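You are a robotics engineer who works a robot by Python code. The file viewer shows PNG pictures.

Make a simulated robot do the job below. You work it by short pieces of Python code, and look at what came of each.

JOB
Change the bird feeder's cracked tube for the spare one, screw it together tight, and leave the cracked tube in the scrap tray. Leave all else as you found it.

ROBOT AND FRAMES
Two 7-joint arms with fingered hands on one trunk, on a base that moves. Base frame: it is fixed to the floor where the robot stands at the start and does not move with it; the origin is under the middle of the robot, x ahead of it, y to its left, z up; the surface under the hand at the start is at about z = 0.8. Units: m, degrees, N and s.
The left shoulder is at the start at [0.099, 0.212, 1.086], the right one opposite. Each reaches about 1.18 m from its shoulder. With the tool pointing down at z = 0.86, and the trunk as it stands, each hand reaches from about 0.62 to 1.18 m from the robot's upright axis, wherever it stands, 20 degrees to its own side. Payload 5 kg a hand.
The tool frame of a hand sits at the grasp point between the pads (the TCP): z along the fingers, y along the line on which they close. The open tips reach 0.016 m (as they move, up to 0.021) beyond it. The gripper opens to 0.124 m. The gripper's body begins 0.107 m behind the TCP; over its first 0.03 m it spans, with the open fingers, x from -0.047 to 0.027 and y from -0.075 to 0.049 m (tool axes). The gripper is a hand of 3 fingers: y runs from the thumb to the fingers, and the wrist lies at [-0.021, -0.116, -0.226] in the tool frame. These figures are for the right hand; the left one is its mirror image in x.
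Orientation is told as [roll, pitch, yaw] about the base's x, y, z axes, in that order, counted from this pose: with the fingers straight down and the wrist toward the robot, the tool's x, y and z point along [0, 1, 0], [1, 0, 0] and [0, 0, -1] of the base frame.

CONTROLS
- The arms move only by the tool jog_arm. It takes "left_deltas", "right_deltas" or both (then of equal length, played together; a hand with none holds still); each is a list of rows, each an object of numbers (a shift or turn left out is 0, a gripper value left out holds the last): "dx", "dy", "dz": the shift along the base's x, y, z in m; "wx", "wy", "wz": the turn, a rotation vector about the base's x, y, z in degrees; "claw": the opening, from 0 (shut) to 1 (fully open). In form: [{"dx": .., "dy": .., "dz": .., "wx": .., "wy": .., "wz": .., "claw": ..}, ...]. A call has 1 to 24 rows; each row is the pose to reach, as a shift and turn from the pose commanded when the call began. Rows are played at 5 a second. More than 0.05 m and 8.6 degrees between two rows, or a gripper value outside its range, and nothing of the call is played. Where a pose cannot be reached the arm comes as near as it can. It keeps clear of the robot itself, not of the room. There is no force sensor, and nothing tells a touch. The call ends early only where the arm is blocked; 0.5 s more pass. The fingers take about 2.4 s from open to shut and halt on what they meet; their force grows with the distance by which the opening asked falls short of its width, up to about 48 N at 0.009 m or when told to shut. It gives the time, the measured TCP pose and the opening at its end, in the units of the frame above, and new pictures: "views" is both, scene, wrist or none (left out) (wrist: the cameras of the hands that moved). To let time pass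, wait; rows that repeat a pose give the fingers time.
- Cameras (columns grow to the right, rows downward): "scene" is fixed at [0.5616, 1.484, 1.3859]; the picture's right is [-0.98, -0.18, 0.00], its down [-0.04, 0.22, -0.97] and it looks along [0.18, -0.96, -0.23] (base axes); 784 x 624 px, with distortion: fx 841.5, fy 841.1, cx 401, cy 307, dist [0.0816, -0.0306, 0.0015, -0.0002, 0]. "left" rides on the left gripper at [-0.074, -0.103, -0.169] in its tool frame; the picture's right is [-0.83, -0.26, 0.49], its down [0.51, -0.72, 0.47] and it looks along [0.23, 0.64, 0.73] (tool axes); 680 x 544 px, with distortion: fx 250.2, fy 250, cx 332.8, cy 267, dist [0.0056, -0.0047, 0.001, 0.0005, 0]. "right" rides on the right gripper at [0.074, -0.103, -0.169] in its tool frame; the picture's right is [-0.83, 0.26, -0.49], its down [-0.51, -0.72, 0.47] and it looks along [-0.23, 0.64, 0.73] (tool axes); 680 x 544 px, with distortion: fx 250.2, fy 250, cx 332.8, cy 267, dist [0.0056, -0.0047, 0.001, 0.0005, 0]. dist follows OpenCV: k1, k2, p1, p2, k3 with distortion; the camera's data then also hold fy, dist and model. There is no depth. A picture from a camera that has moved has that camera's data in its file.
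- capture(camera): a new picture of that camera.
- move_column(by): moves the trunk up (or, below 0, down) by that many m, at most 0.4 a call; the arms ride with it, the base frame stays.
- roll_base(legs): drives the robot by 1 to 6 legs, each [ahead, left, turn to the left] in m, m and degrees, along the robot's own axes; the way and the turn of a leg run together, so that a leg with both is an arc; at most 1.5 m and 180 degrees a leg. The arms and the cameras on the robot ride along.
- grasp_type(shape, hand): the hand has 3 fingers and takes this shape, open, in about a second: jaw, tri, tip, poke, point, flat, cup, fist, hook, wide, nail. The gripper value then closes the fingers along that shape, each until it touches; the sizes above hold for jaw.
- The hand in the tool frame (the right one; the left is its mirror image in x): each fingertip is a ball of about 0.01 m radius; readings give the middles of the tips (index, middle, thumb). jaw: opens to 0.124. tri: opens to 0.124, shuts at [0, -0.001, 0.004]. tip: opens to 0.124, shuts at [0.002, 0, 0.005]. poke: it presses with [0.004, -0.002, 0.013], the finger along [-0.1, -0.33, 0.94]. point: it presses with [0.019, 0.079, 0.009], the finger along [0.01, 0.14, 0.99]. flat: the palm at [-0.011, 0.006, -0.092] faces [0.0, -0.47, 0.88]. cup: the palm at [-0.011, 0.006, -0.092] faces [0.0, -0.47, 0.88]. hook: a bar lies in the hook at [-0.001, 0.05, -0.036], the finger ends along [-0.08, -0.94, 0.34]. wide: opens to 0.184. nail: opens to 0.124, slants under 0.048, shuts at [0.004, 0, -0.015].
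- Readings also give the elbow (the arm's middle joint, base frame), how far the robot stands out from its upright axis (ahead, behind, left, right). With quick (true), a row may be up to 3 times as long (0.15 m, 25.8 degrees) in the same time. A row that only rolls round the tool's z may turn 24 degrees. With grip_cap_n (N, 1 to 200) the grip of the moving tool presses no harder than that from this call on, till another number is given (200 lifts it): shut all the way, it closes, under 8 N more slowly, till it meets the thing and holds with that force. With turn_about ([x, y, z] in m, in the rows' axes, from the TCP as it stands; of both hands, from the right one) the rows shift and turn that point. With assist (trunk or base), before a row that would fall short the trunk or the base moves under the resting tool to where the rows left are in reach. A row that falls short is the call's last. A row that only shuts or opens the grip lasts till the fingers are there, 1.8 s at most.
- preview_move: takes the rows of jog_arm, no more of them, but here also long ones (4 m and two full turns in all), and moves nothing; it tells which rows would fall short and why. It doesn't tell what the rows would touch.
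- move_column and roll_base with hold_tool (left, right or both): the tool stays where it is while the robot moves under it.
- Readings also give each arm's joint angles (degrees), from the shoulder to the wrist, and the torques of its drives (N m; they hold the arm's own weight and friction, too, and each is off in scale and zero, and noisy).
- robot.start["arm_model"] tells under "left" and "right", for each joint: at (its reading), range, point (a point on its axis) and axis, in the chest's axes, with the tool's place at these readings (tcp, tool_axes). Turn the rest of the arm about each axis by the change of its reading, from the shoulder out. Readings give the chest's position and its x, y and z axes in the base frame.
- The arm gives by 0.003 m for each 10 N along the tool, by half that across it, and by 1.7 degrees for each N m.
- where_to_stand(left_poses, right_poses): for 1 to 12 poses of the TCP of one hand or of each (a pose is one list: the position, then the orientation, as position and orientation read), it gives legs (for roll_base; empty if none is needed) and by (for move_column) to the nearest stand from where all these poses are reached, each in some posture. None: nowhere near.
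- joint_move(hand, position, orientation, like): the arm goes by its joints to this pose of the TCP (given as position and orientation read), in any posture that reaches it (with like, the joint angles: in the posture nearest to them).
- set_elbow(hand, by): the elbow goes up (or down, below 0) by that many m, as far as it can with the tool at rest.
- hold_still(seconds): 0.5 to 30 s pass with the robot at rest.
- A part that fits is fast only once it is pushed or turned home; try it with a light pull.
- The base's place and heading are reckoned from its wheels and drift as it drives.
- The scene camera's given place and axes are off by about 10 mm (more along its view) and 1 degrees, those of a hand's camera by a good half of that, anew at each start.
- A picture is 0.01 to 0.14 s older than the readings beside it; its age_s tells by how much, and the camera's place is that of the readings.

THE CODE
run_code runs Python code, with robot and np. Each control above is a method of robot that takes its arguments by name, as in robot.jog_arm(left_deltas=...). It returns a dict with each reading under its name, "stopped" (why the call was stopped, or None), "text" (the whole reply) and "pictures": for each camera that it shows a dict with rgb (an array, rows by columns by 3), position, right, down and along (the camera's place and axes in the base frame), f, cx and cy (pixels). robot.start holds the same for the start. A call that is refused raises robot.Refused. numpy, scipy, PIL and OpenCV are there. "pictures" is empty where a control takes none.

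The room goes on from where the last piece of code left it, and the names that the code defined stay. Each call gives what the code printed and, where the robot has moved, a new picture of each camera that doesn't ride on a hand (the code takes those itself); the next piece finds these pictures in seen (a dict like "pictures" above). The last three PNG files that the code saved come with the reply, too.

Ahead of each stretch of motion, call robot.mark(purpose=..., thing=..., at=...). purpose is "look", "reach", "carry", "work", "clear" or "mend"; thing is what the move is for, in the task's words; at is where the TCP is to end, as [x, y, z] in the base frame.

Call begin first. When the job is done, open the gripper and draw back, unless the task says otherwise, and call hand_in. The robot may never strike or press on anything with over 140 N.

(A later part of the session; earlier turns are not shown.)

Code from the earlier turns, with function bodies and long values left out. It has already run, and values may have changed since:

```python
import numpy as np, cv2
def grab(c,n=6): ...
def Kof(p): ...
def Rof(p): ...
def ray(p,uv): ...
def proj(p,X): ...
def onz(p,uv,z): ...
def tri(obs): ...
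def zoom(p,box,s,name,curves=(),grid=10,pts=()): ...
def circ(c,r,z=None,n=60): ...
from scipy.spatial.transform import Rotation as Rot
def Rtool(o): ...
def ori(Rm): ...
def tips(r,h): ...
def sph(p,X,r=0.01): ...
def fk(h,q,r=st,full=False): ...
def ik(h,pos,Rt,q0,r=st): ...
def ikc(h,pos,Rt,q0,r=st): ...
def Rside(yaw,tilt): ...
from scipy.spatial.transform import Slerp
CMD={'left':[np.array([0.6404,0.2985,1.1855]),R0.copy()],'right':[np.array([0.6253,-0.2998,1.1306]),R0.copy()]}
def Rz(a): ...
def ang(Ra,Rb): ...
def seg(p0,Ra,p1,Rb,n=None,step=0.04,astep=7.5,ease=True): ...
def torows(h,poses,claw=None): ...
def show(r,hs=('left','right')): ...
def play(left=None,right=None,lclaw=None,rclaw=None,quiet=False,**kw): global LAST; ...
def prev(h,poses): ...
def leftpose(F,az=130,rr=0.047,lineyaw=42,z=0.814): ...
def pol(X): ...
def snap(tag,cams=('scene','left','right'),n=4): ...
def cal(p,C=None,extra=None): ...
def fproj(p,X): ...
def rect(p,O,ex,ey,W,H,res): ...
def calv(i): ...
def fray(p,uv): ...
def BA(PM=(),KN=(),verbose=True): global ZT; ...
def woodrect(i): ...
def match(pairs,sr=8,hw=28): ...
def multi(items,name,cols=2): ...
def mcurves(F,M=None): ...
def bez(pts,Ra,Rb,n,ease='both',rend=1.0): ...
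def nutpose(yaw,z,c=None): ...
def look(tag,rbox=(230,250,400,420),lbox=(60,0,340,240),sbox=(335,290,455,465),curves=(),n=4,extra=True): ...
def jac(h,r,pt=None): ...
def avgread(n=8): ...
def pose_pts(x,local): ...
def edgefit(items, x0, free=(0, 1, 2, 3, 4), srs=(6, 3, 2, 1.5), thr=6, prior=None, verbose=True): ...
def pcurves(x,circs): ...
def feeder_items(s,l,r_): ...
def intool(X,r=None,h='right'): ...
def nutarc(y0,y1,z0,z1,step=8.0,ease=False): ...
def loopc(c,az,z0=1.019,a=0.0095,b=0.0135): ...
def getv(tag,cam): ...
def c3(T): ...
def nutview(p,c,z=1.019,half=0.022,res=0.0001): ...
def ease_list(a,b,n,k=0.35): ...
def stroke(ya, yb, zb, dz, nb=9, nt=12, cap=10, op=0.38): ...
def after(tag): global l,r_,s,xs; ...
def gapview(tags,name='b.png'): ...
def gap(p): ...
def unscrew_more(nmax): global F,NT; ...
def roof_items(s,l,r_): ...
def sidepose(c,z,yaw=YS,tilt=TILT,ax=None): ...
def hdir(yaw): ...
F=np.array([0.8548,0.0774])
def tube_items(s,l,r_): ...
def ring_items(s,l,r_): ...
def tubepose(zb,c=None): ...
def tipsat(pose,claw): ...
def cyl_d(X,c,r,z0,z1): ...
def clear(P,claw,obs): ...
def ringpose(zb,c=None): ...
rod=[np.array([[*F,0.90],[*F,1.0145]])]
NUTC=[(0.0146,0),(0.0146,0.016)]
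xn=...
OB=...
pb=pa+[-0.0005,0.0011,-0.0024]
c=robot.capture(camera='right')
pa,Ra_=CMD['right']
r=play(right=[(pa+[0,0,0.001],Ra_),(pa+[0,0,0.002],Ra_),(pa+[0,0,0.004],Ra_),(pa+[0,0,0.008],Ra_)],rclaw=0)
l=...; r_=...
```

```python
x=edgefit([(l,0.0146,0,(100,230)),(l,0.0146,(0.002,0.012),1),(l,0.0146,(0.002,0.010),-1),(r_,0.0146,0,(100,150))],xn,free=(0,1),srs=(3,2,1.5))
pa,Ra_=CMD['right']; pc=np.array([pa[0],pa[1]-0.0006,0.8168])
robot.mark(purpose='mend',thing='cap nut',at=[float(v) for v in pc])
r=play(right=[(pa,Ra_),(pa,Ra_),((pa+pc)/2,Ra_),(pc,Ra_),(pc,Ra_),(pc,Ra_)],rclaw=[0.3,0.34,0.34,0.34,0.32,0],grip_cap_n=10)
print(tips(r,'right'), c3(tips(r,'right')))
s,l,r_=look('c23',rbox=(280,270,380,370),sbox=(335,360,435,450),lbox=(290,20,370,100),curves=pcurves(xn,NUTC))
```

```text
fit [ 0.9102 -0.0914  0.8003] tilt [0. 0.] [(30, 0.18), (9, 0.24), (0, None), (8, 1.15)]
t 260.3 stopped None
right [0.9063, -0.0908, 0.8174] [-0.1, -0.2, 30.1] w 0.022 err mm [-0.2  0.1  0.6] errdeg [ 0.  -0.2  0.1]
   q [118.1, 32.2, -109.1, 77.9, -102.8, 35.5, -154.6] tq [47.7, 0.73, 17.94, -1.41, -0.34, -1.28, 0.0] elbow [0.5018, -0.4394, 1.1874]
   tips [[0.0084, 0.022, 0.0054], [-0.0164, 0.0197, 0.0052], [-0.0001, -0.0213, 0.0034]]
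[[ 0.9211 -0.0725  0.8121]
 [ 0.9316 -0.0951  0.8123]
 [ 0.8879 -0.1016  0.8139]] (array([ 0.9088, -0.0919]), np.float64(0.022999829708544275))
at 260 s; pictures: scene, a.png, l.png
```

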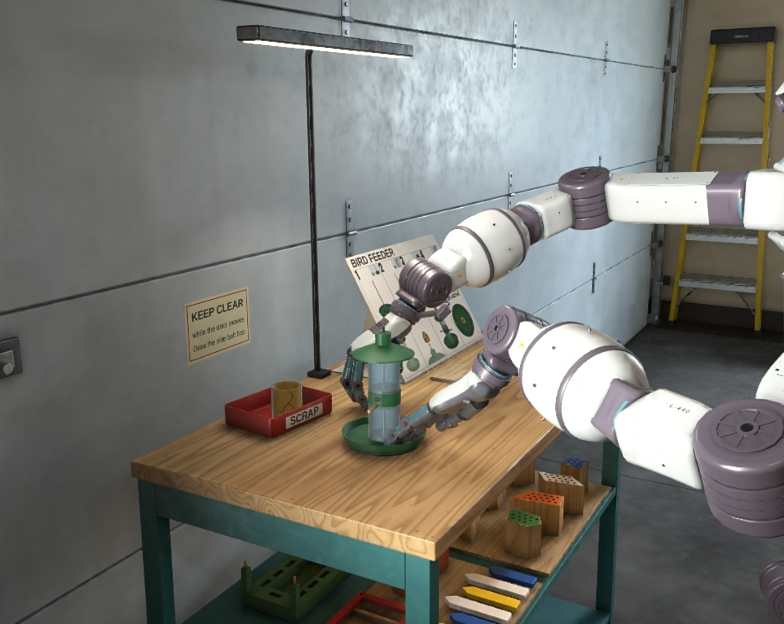

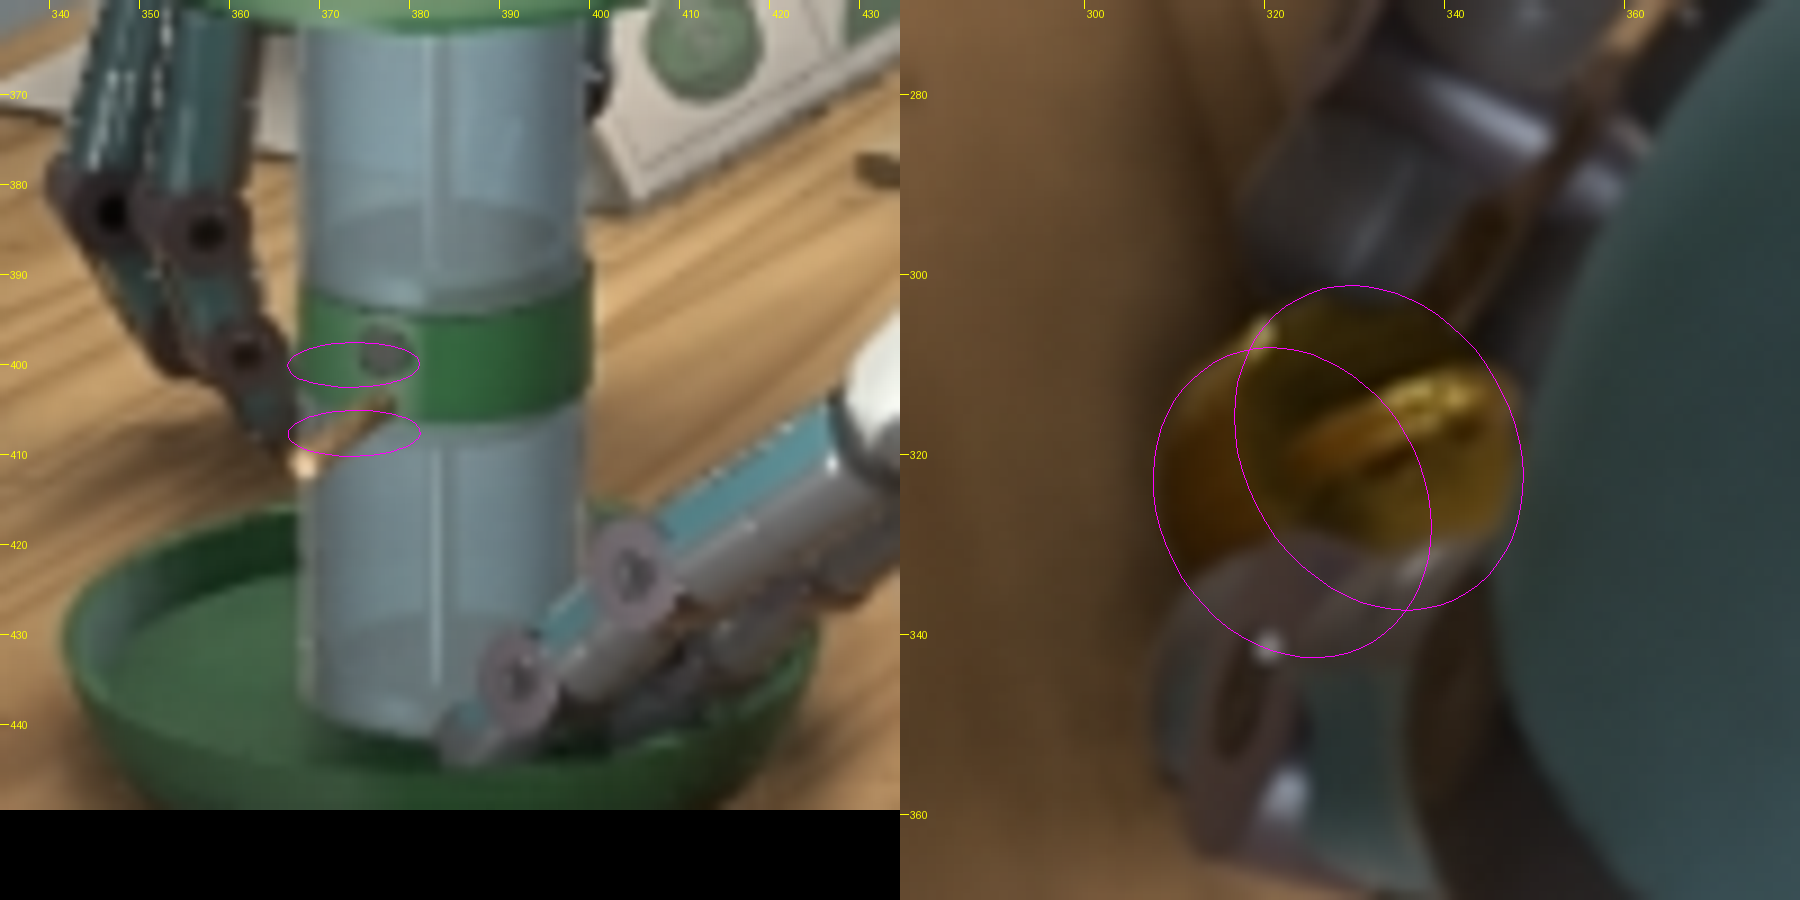

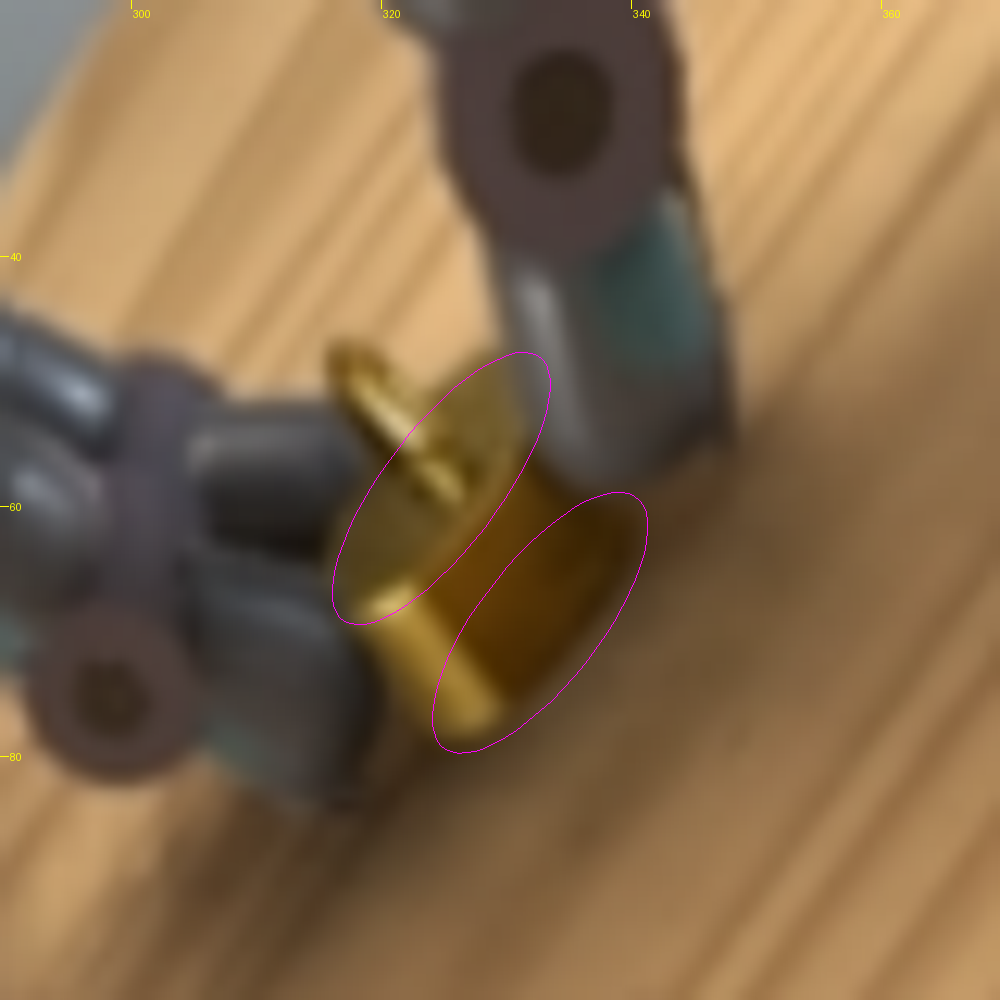

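```python
pa,Ra_=CMD['right']
robot.mark(purpose='carry',thing='cap nut',at=[float(v) for v in nutpose(45,1.022)[0]])
r=play(right=[(pa+[0,0,z],Ra_) for z in (0.003,0.009,0.018,0.026)],rclaw=0)
print(tips(r,'right'), c3(tips(r,'right')))
s,l,r_=look('c24',rbox=(280,270,380,370),sbox=(335,360,435,450),lbox=(270,10,350,90),curves=pcurves(xn+[0,0,0.025,0,0],NUTC))
```

```text
t 261.7 stopped None
right [0.9064, -0.0931, 0.8444] [-0.1, -0.2, 30.1] w 0.0214 err mm [-0.1 -2.2  1.6] errdeg [ 0.  -0.2  0.1]
   q [120.2, 32.8, -109.4, 79.2, -101.3, 36.7, -154.8] tq [48.06, -0.86, 18.76, -2.17, -0.25, -1.33, -0.05] elbow [0.497, -0.4418, 1.2047]
   tips [[0.0083, 0.0215, 0.0049], [-0.0164, 0.0197, 0.0052], [-0.0001, -0.0213, 0.0034]]
[[ 0.9209 -0.0751  0.8396]
 [ 0.9317 -0.0974  0.8393]
 [ 0.888  -0.1039  0.8409]] (array([ 0.909 , -0.0947]), np.float64(0.022870912545474208))
at 262 s; pictures: scene, a.png, l.png
```

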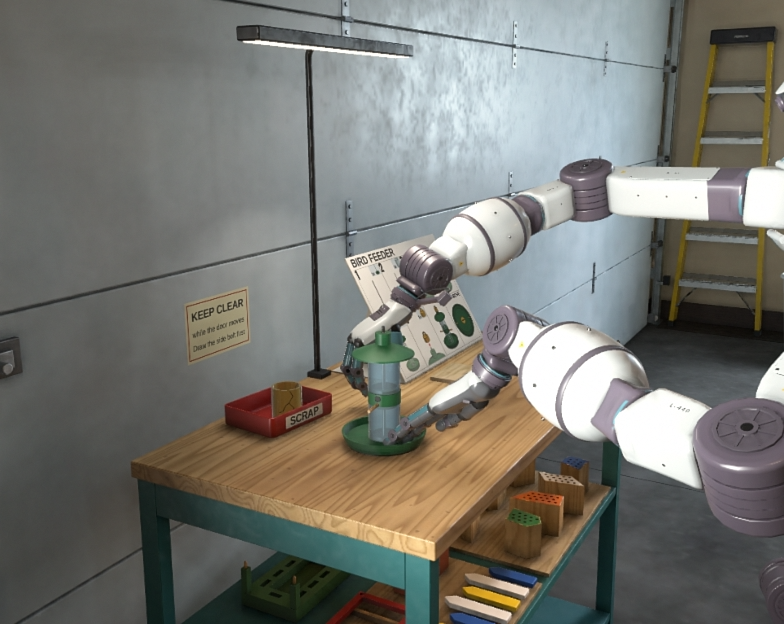

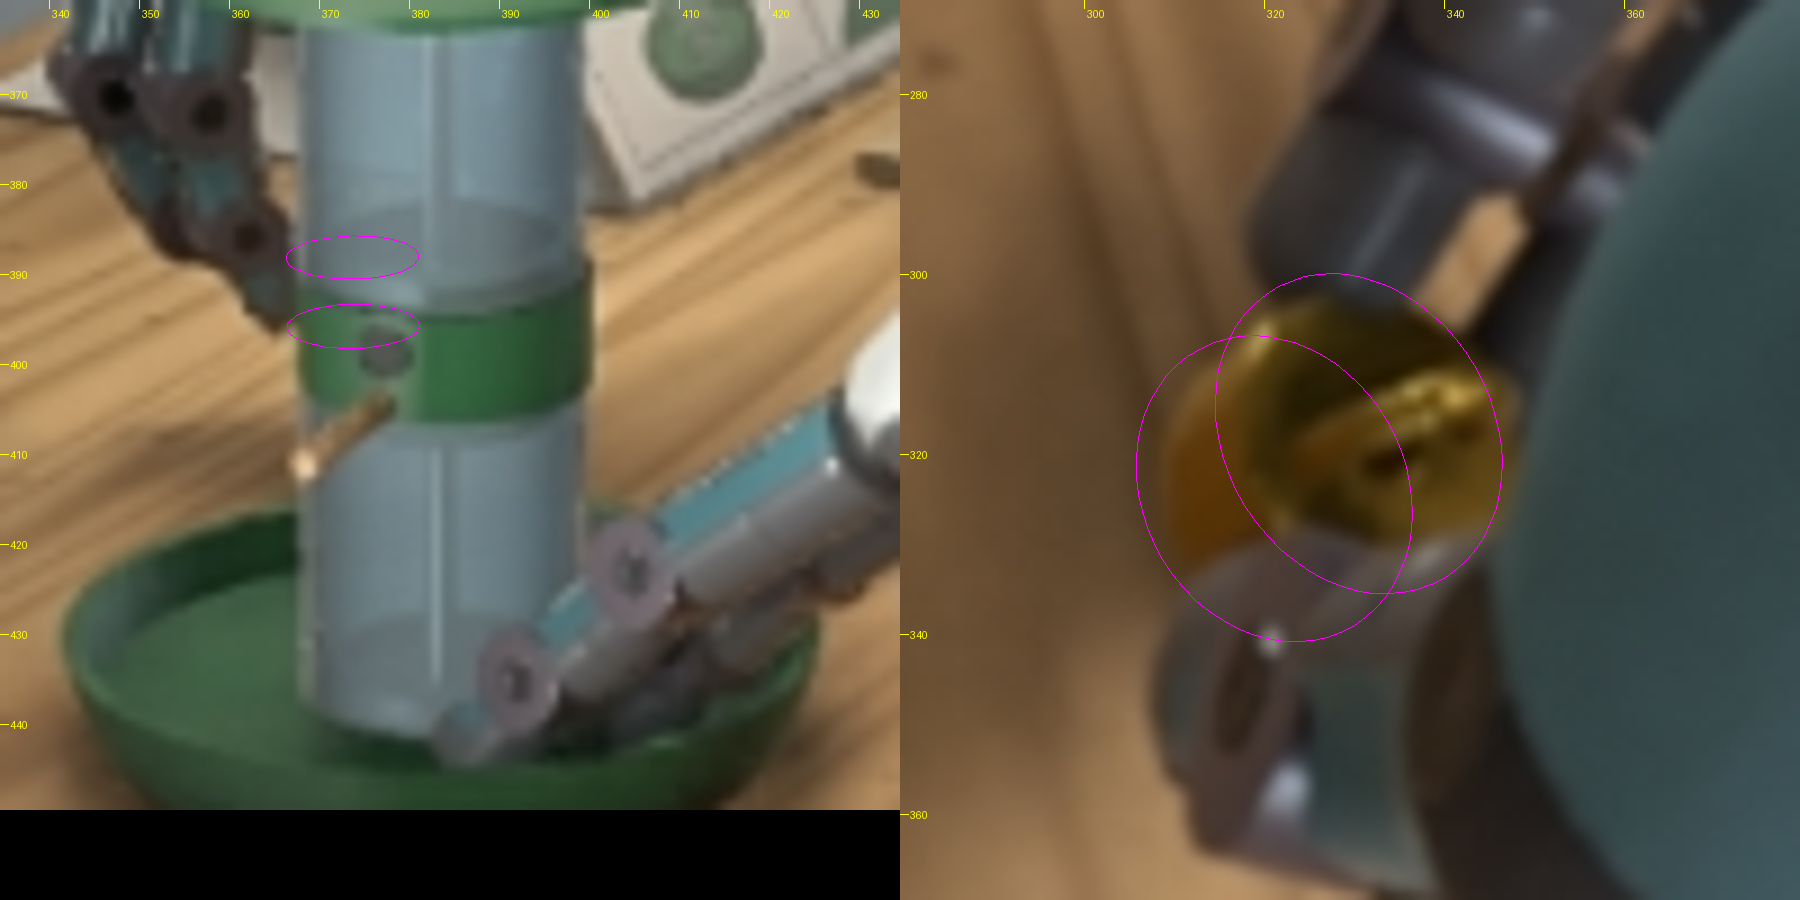

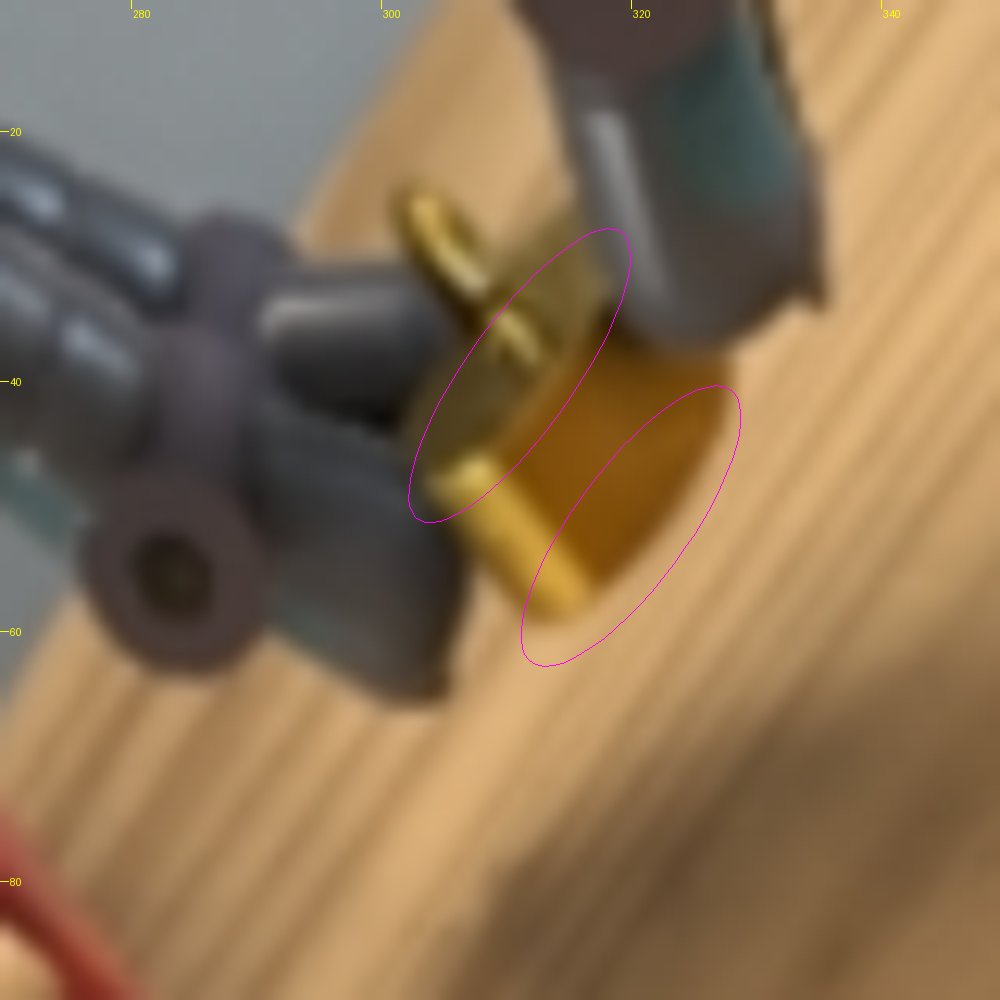

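```python
pa,Ra_=CMD['right']; tg,Rg=nutpose(45,1.036)
P=bez([pa,pa+[0,0,0.12],[0.90,-0.07,1.07],tg+[0.01,-0.05,0.035],tg+[0,0,0.03],tg],Ra_,Rg,17)
sl=Slerp([0,1],Rot.from_matrix([Ra_,Rg])); ts=np.clip((np.arange(1,18)-4)/9,0,1); ts=ts*ts*(3-2*ts)
P=[(p,sl(t).as_matrix()) for (p,_),t in zip(P,ts)]
print(np.round([p for p,_ in P],3)); OB.pop('nut',0);OB.pop('loop',0); print(clear(P,0.19,OB))
pv=robot.preview_move(right_deltas=torows('right',P))['text']; print(pv)
if pv.startswith('every row'):
    r=play(right=P)
    b=np.array(r['right_position'])+Rtool(r['right_orientation'])@[0.0002,0.0015,0.0171]; print(b)
    s,l,r_=look('c25',rbox=(280,270,380,370),sbox=(355,290,415,350),lbox=(0,0,120,90),curves=pcurves([*b,0,0],NUTC)+rod)
```

```text
[[ 0.907 -0.091  0.849]
 [ 0.906 -0.091  0.866]
 [ 0.906 -0.089  0.891]
 [ 0.905 -0.086  0.922]
 [ 0.902 -0.078  0.956]
 [ 0.898 -0.066  0.988]
 [ 0.892 -0.049  1.016]
 [ 0.885 -0.028  1.037]
 [ 0.878 -0.004  1.051]
 [ 0.87   0.019  1.058]
 [ 0.864  0.04   1.06 ]
 [ 0.859  0.056  1.057]
 [ 0.857  0.067  1.052]
 [ 0.855  0.073  1.047]
 [ 0.854  0.075  1.041]
 [ 0.854  0.076  1.037]
 [ 0.854  0.076  1.036]]
{'rod': 15.5, 'neck': 19.8, 'roof': 50.5, 'cone': 42.5, 'perch': 97.4}
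every row is in reach
right fingertips at the last pose, as now bent (base frame): [[0.863, 0.097, 1.032], [0.879, 0.078, 1.032], [0.839, 0.061, 1.034]]
t 265.6 stopped None
right [0.8537, 0.0764, 1.0365] [-0.4, -0.3, 45.0] w 0.0214 err mm [-0.6  0.2  0.5] errdeg [-0.1 -0.5 -0. ]
   q [131.0, 23.8, -101.4, 82.8, -88.7, 48.8, -163.5] tq [48.18, 0.13, 18.98, -4.05, -0.24, -1.44, -0.03] elbow [0.5215, -0.3733, 1.2925]
   tips [[0.0083, 0.0215, 0.0049], [-0.0164, 0.0197, 0.0052], [-0.0001, -0.0213, 0.0034]]
[0.8548 0.0776 1.0194]
at 266 s; pictures: scene, a.png, l.png
```

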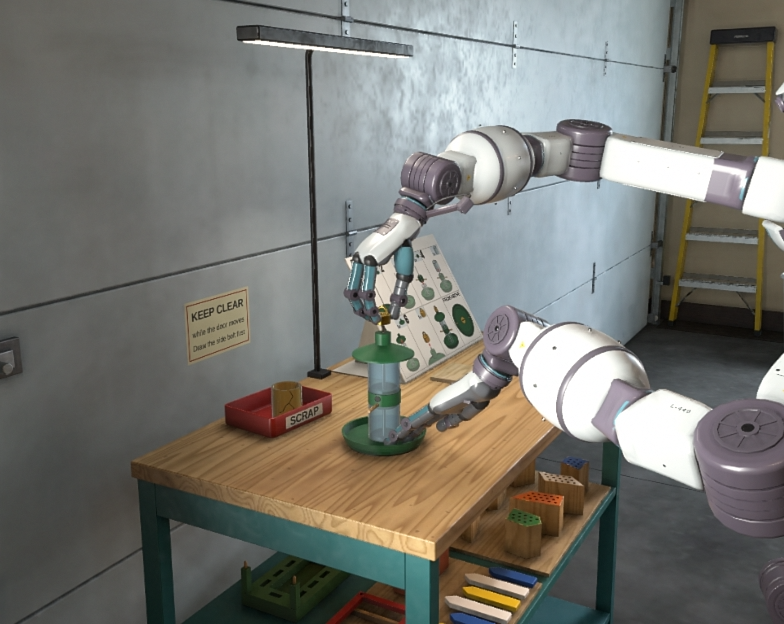

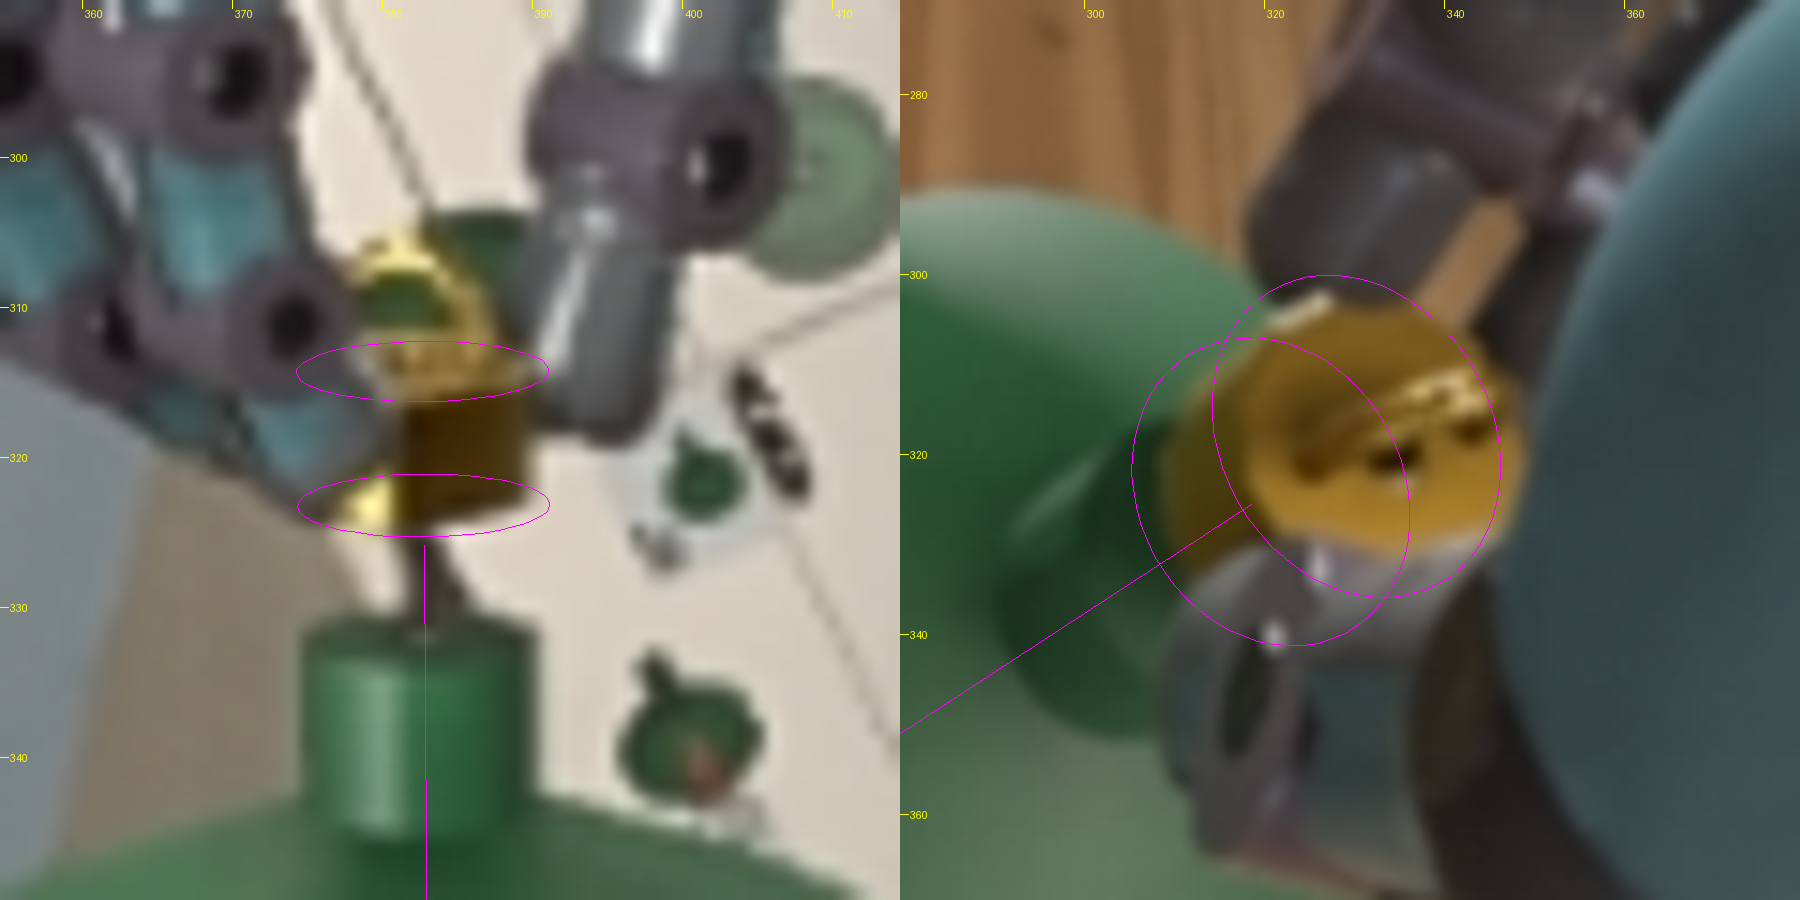

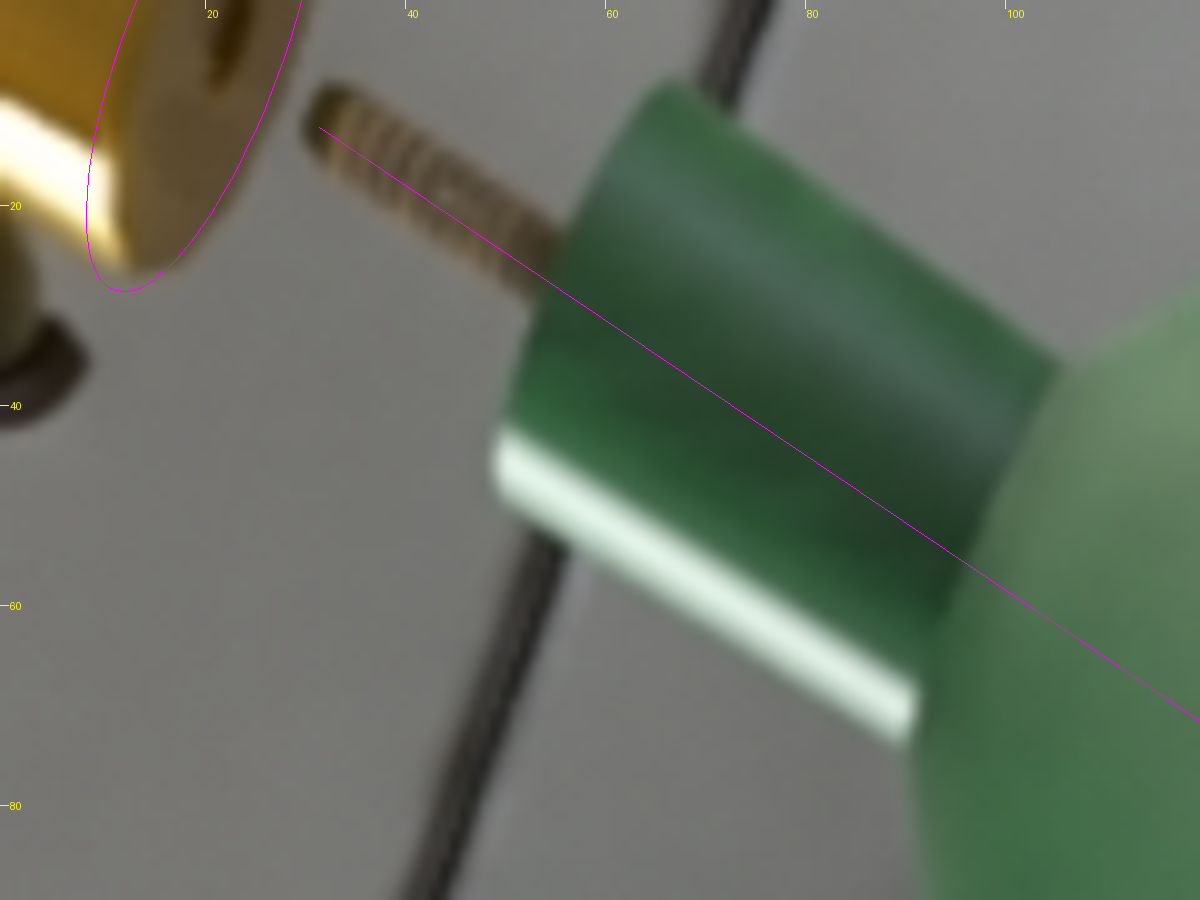

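```python
RN=0.0143
xa=edgefit([(l,RN,0,(0,170)),(s,RN,0,(75,170)),(s,RN,(0.001,0.006),-1),(r_,RN,0.016,(50,190)),(r_,RN,0,(110,180))],[*b,0,0],srs=(4,3,2,1.5))
xk=edgefit([(l,0.0138,(0.187,0.2),1),(l,0.0138,(0.187,0.2),-1),(s,0.0138,(0.187,0.2),1),(s,0.0138,(0.187,0.2),-1),(l,0.0025,(0.205,0.212),1),(l,0.0025,(0.205,0.212),-1)],[*F,0.8003,0,0],free=(0,1),srs=(2,1.5))
cv=pcurves(xa,[(RN,0),(RN,0.016),(0.003,0),(0.003,0.016)])+pcurves(xk,[(0.0138,0.2028),(0.0025,0.214),(0.0025,0.2028)])+[np.array([[*xk[:2],1.0],[*xk[:2],1.02]])]
multi([(s,(367,300,400,345),18,dict(curves=cv)),(l,(0,0,70,55),14,dict(curves=cv)),(r_,(285,295,355,355),13,dict(curves=cv))],'a.png')
```

```text
fit [0.8565 0.0757 1.0196] tilt [-1.87  1.44] [(40, 0.13), (23, 0.48), (10, 1.08), (27, 0.39), (14, 0.15)]
fit [0.8557 0.0764 0.8003] tilt [0. 0.] [(14, 0.04), (14, 0.3), (14, 0.09), (14, 0.07), (14, 0.16), (14, 0.12)]
at 266 s; pictures: a.png
```

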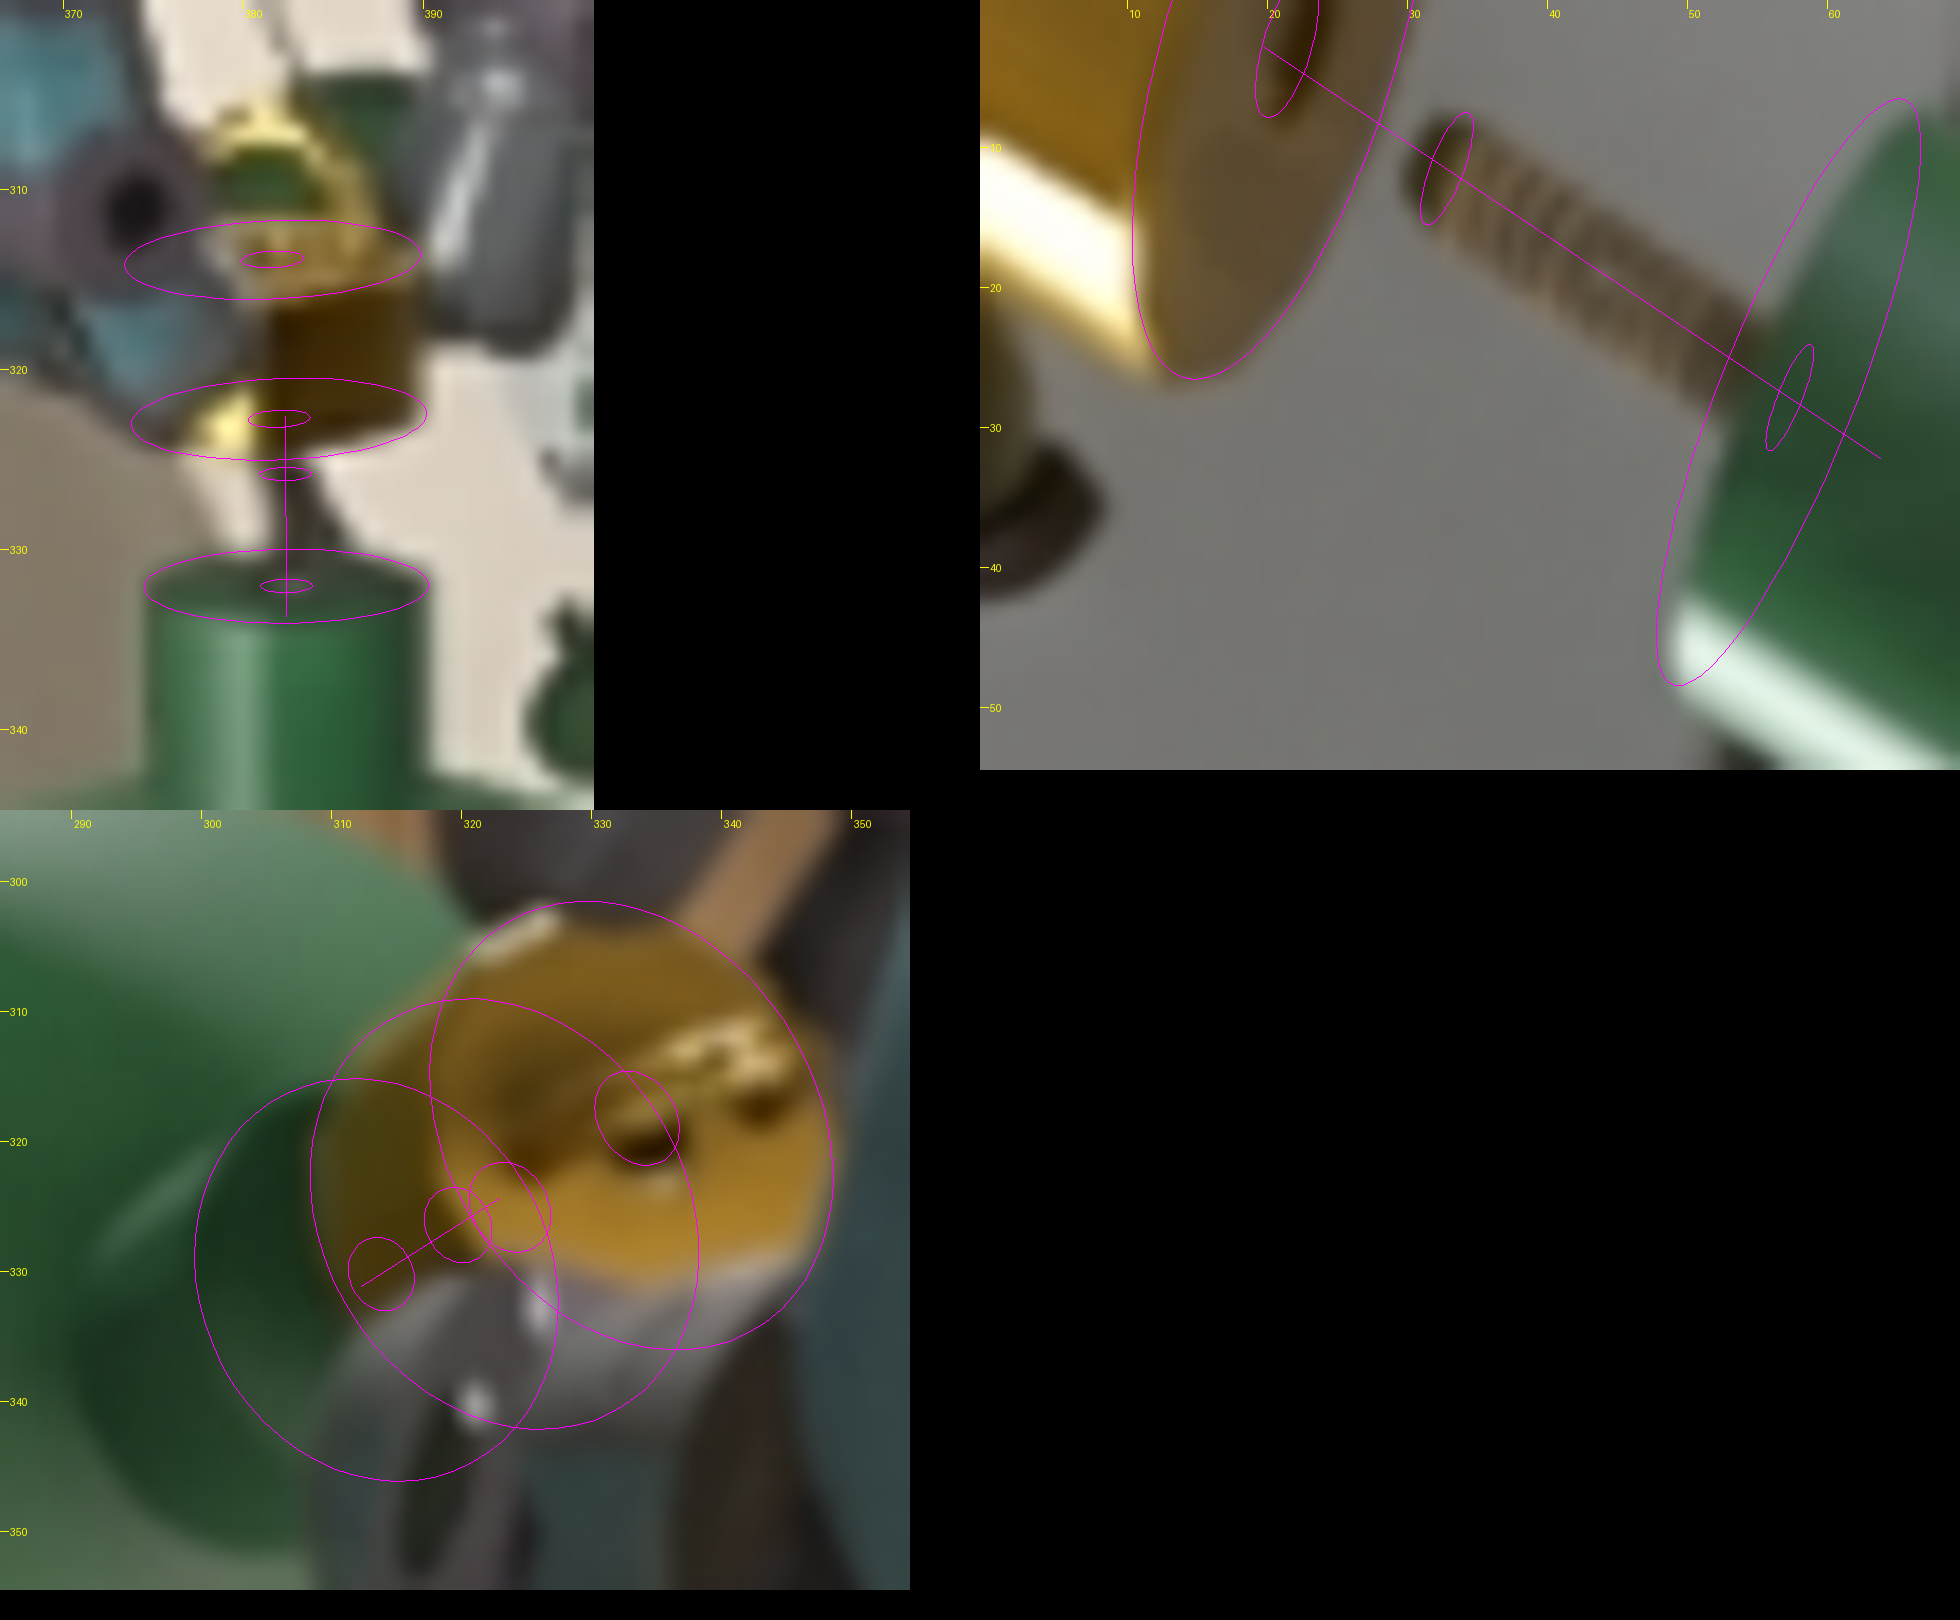

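```python
pa,Ra_=CMD['right']
dR=Rot.from_rotvec(np.radians([1.0,-0.8,0])).as_matrix()
piv=pa+[0.002,0,-0.017]
p1=piv+dR@(pa-piv)+[-0.0010,0.0008,0]; Rb_=dR@Ra_
P=[(p1+[0,0,z],Rb_) for z in (-0.0005,-0.0015,-0.003,-0.005,-0.007,-0.0085)]
r=play(right=P)
s,l,r_=look('c26',rbox=(280,270,380,370),sbox=(355,290,415,350),lbox=(0,0,120,90),curves=[np.array([[*xk[:2],1.0],[*xk[:2],1.03]])])
xa=edgefit([(l,RN,0,(0,170)),(s,RN,0,(75,170)),(s,RN,(0.001,0.006),-1),(r_,RN,0.016,(50,190)),(r_,RN,0,(110,180))],[*xk[:2],1.011,0,0],srs=(4,3,2,1.5))
```

```text
t 267.4 stopped None
right [0.8536, 0.0764, 1.029] [0.2, -1.3, 44.9] w 0.0211 err mm [ 0.5 -0.3  1.5] errdeg [ 0.1  0.  -0.1]
   q [130.3, 24.5, -101.5, 83.8, -89.9, 47.2, -162.5] tq [47.79, 0.22, 18.99, -3.9, -0.31, -1.4, 0.0] elbow [0.5195, -0.3799, 1.2878]
   tips [[0.0083, 0.0215, 0.0049], [-0.0154, 0.0196, 0.005], [-0.0015, -0.0208, 0.0029]]
fit [0.8552 0.0774 1.0102] tilt [-0.34  2.29] [(41, 0.06), (24, 0.65), (9, 0.67), (28, 0.26), (15, 0.26)]
at 267 s; pictures: scene, a.png, l.png
```

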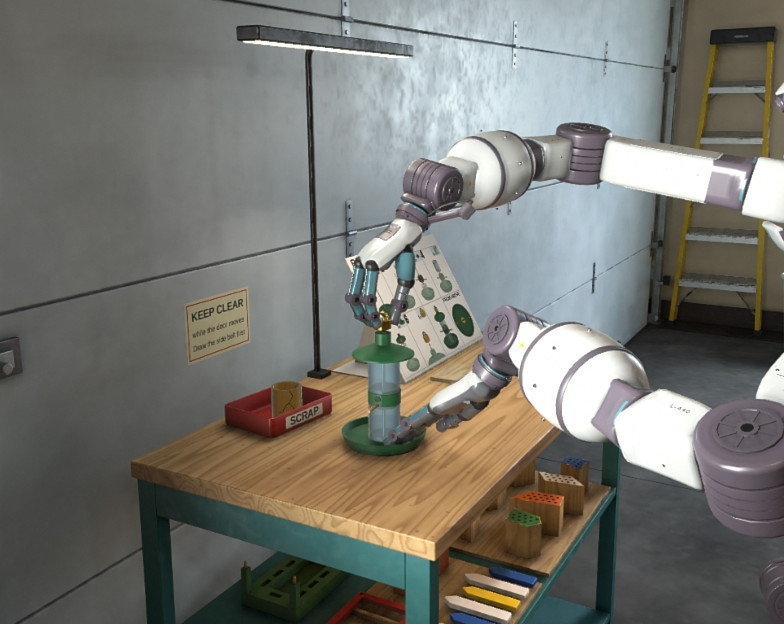

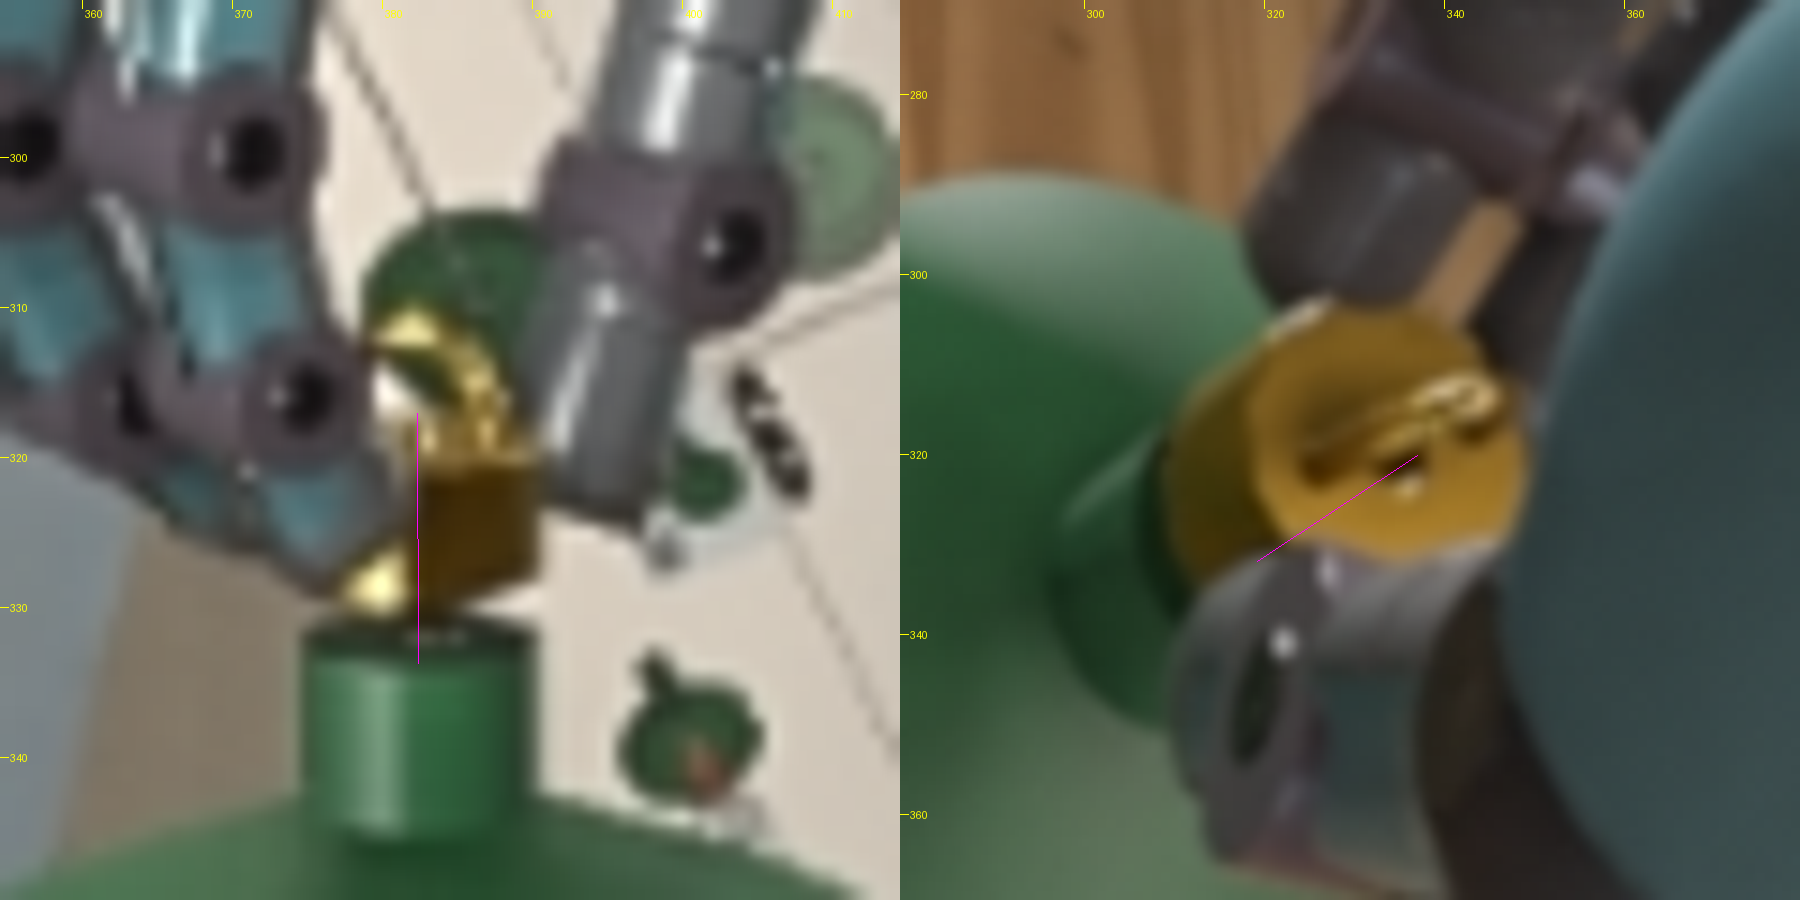

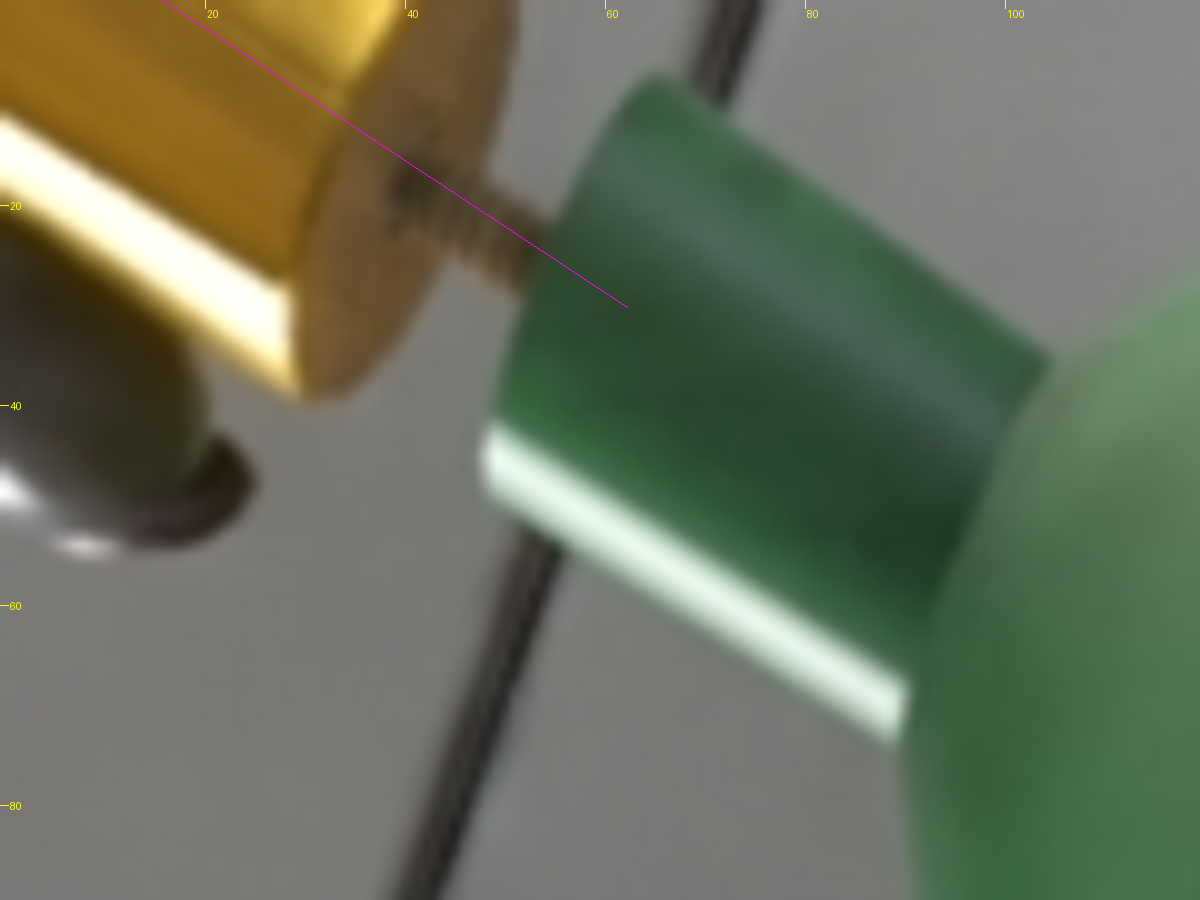

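```python
F=np.array([0.8552,0.0770])
pa,Ra_=CMD['right']
dR=Rot.from_rotvec(np.radians([0,-1.5,0])).as_matrix()
piv=np.array([*F,1.012])
p1=piv+dR@(pa-piv); Rb_=dR@Ra_
P=[(p1+[0,0,z],Rb_) for z in (-0.001,-0.003,-0.005,-0.0062)]
r=play(right=P)
s,l,r_=look('c27',rbox=(280,270,380,370),sbox=(355,290,415,350),lbox=(0,0,120,90),curves=[np.array([[*F,1.0],[*F,1.03]])])
xa=edgefit([(l,RN,0,(80,260)),(l,RN,(0.001,0.01),-1),(s,RN,(0.001,0.006),-1),(r_,RN,0.016,(50,190)),(r_,RN,0,(110,180))],[*F,1.006,0,0],srs=(4,3,2,1.5)); print(gap(l))
```

```text
t 268.5 stopped None
right [0.8522, 0.0763, 1.0239] [-1.1, -2.3, 45.1] w 0.0213 err mm [-0.5 -0.4  2.7] errdeg [-0.2 -0.1  0.1]
   q [130.4, 24.8, -102.2, 85.2, -92.6, 45.9, -160.7] tq [45.53, -0.72, 17.99, -3.51, -0.38, -1.26, -0.02] elbow [0.5199, -0.3776, 1.289]
   tips [[0.0083, 0.0215, 0.0049], [-0.0156, 0.019, 0.0051], [-0.0001, -0.0208, 0.0034]]
fit [0.8555 0.0777 1.0058] tilt [-0.22  0.74] [(32, 0.24), (14, 0.13), (8, 0.55), (32, 0.57), (13, 0.55)]
3.0939333333333328
at 269 s; pictures: scene, a.png, l.png
```

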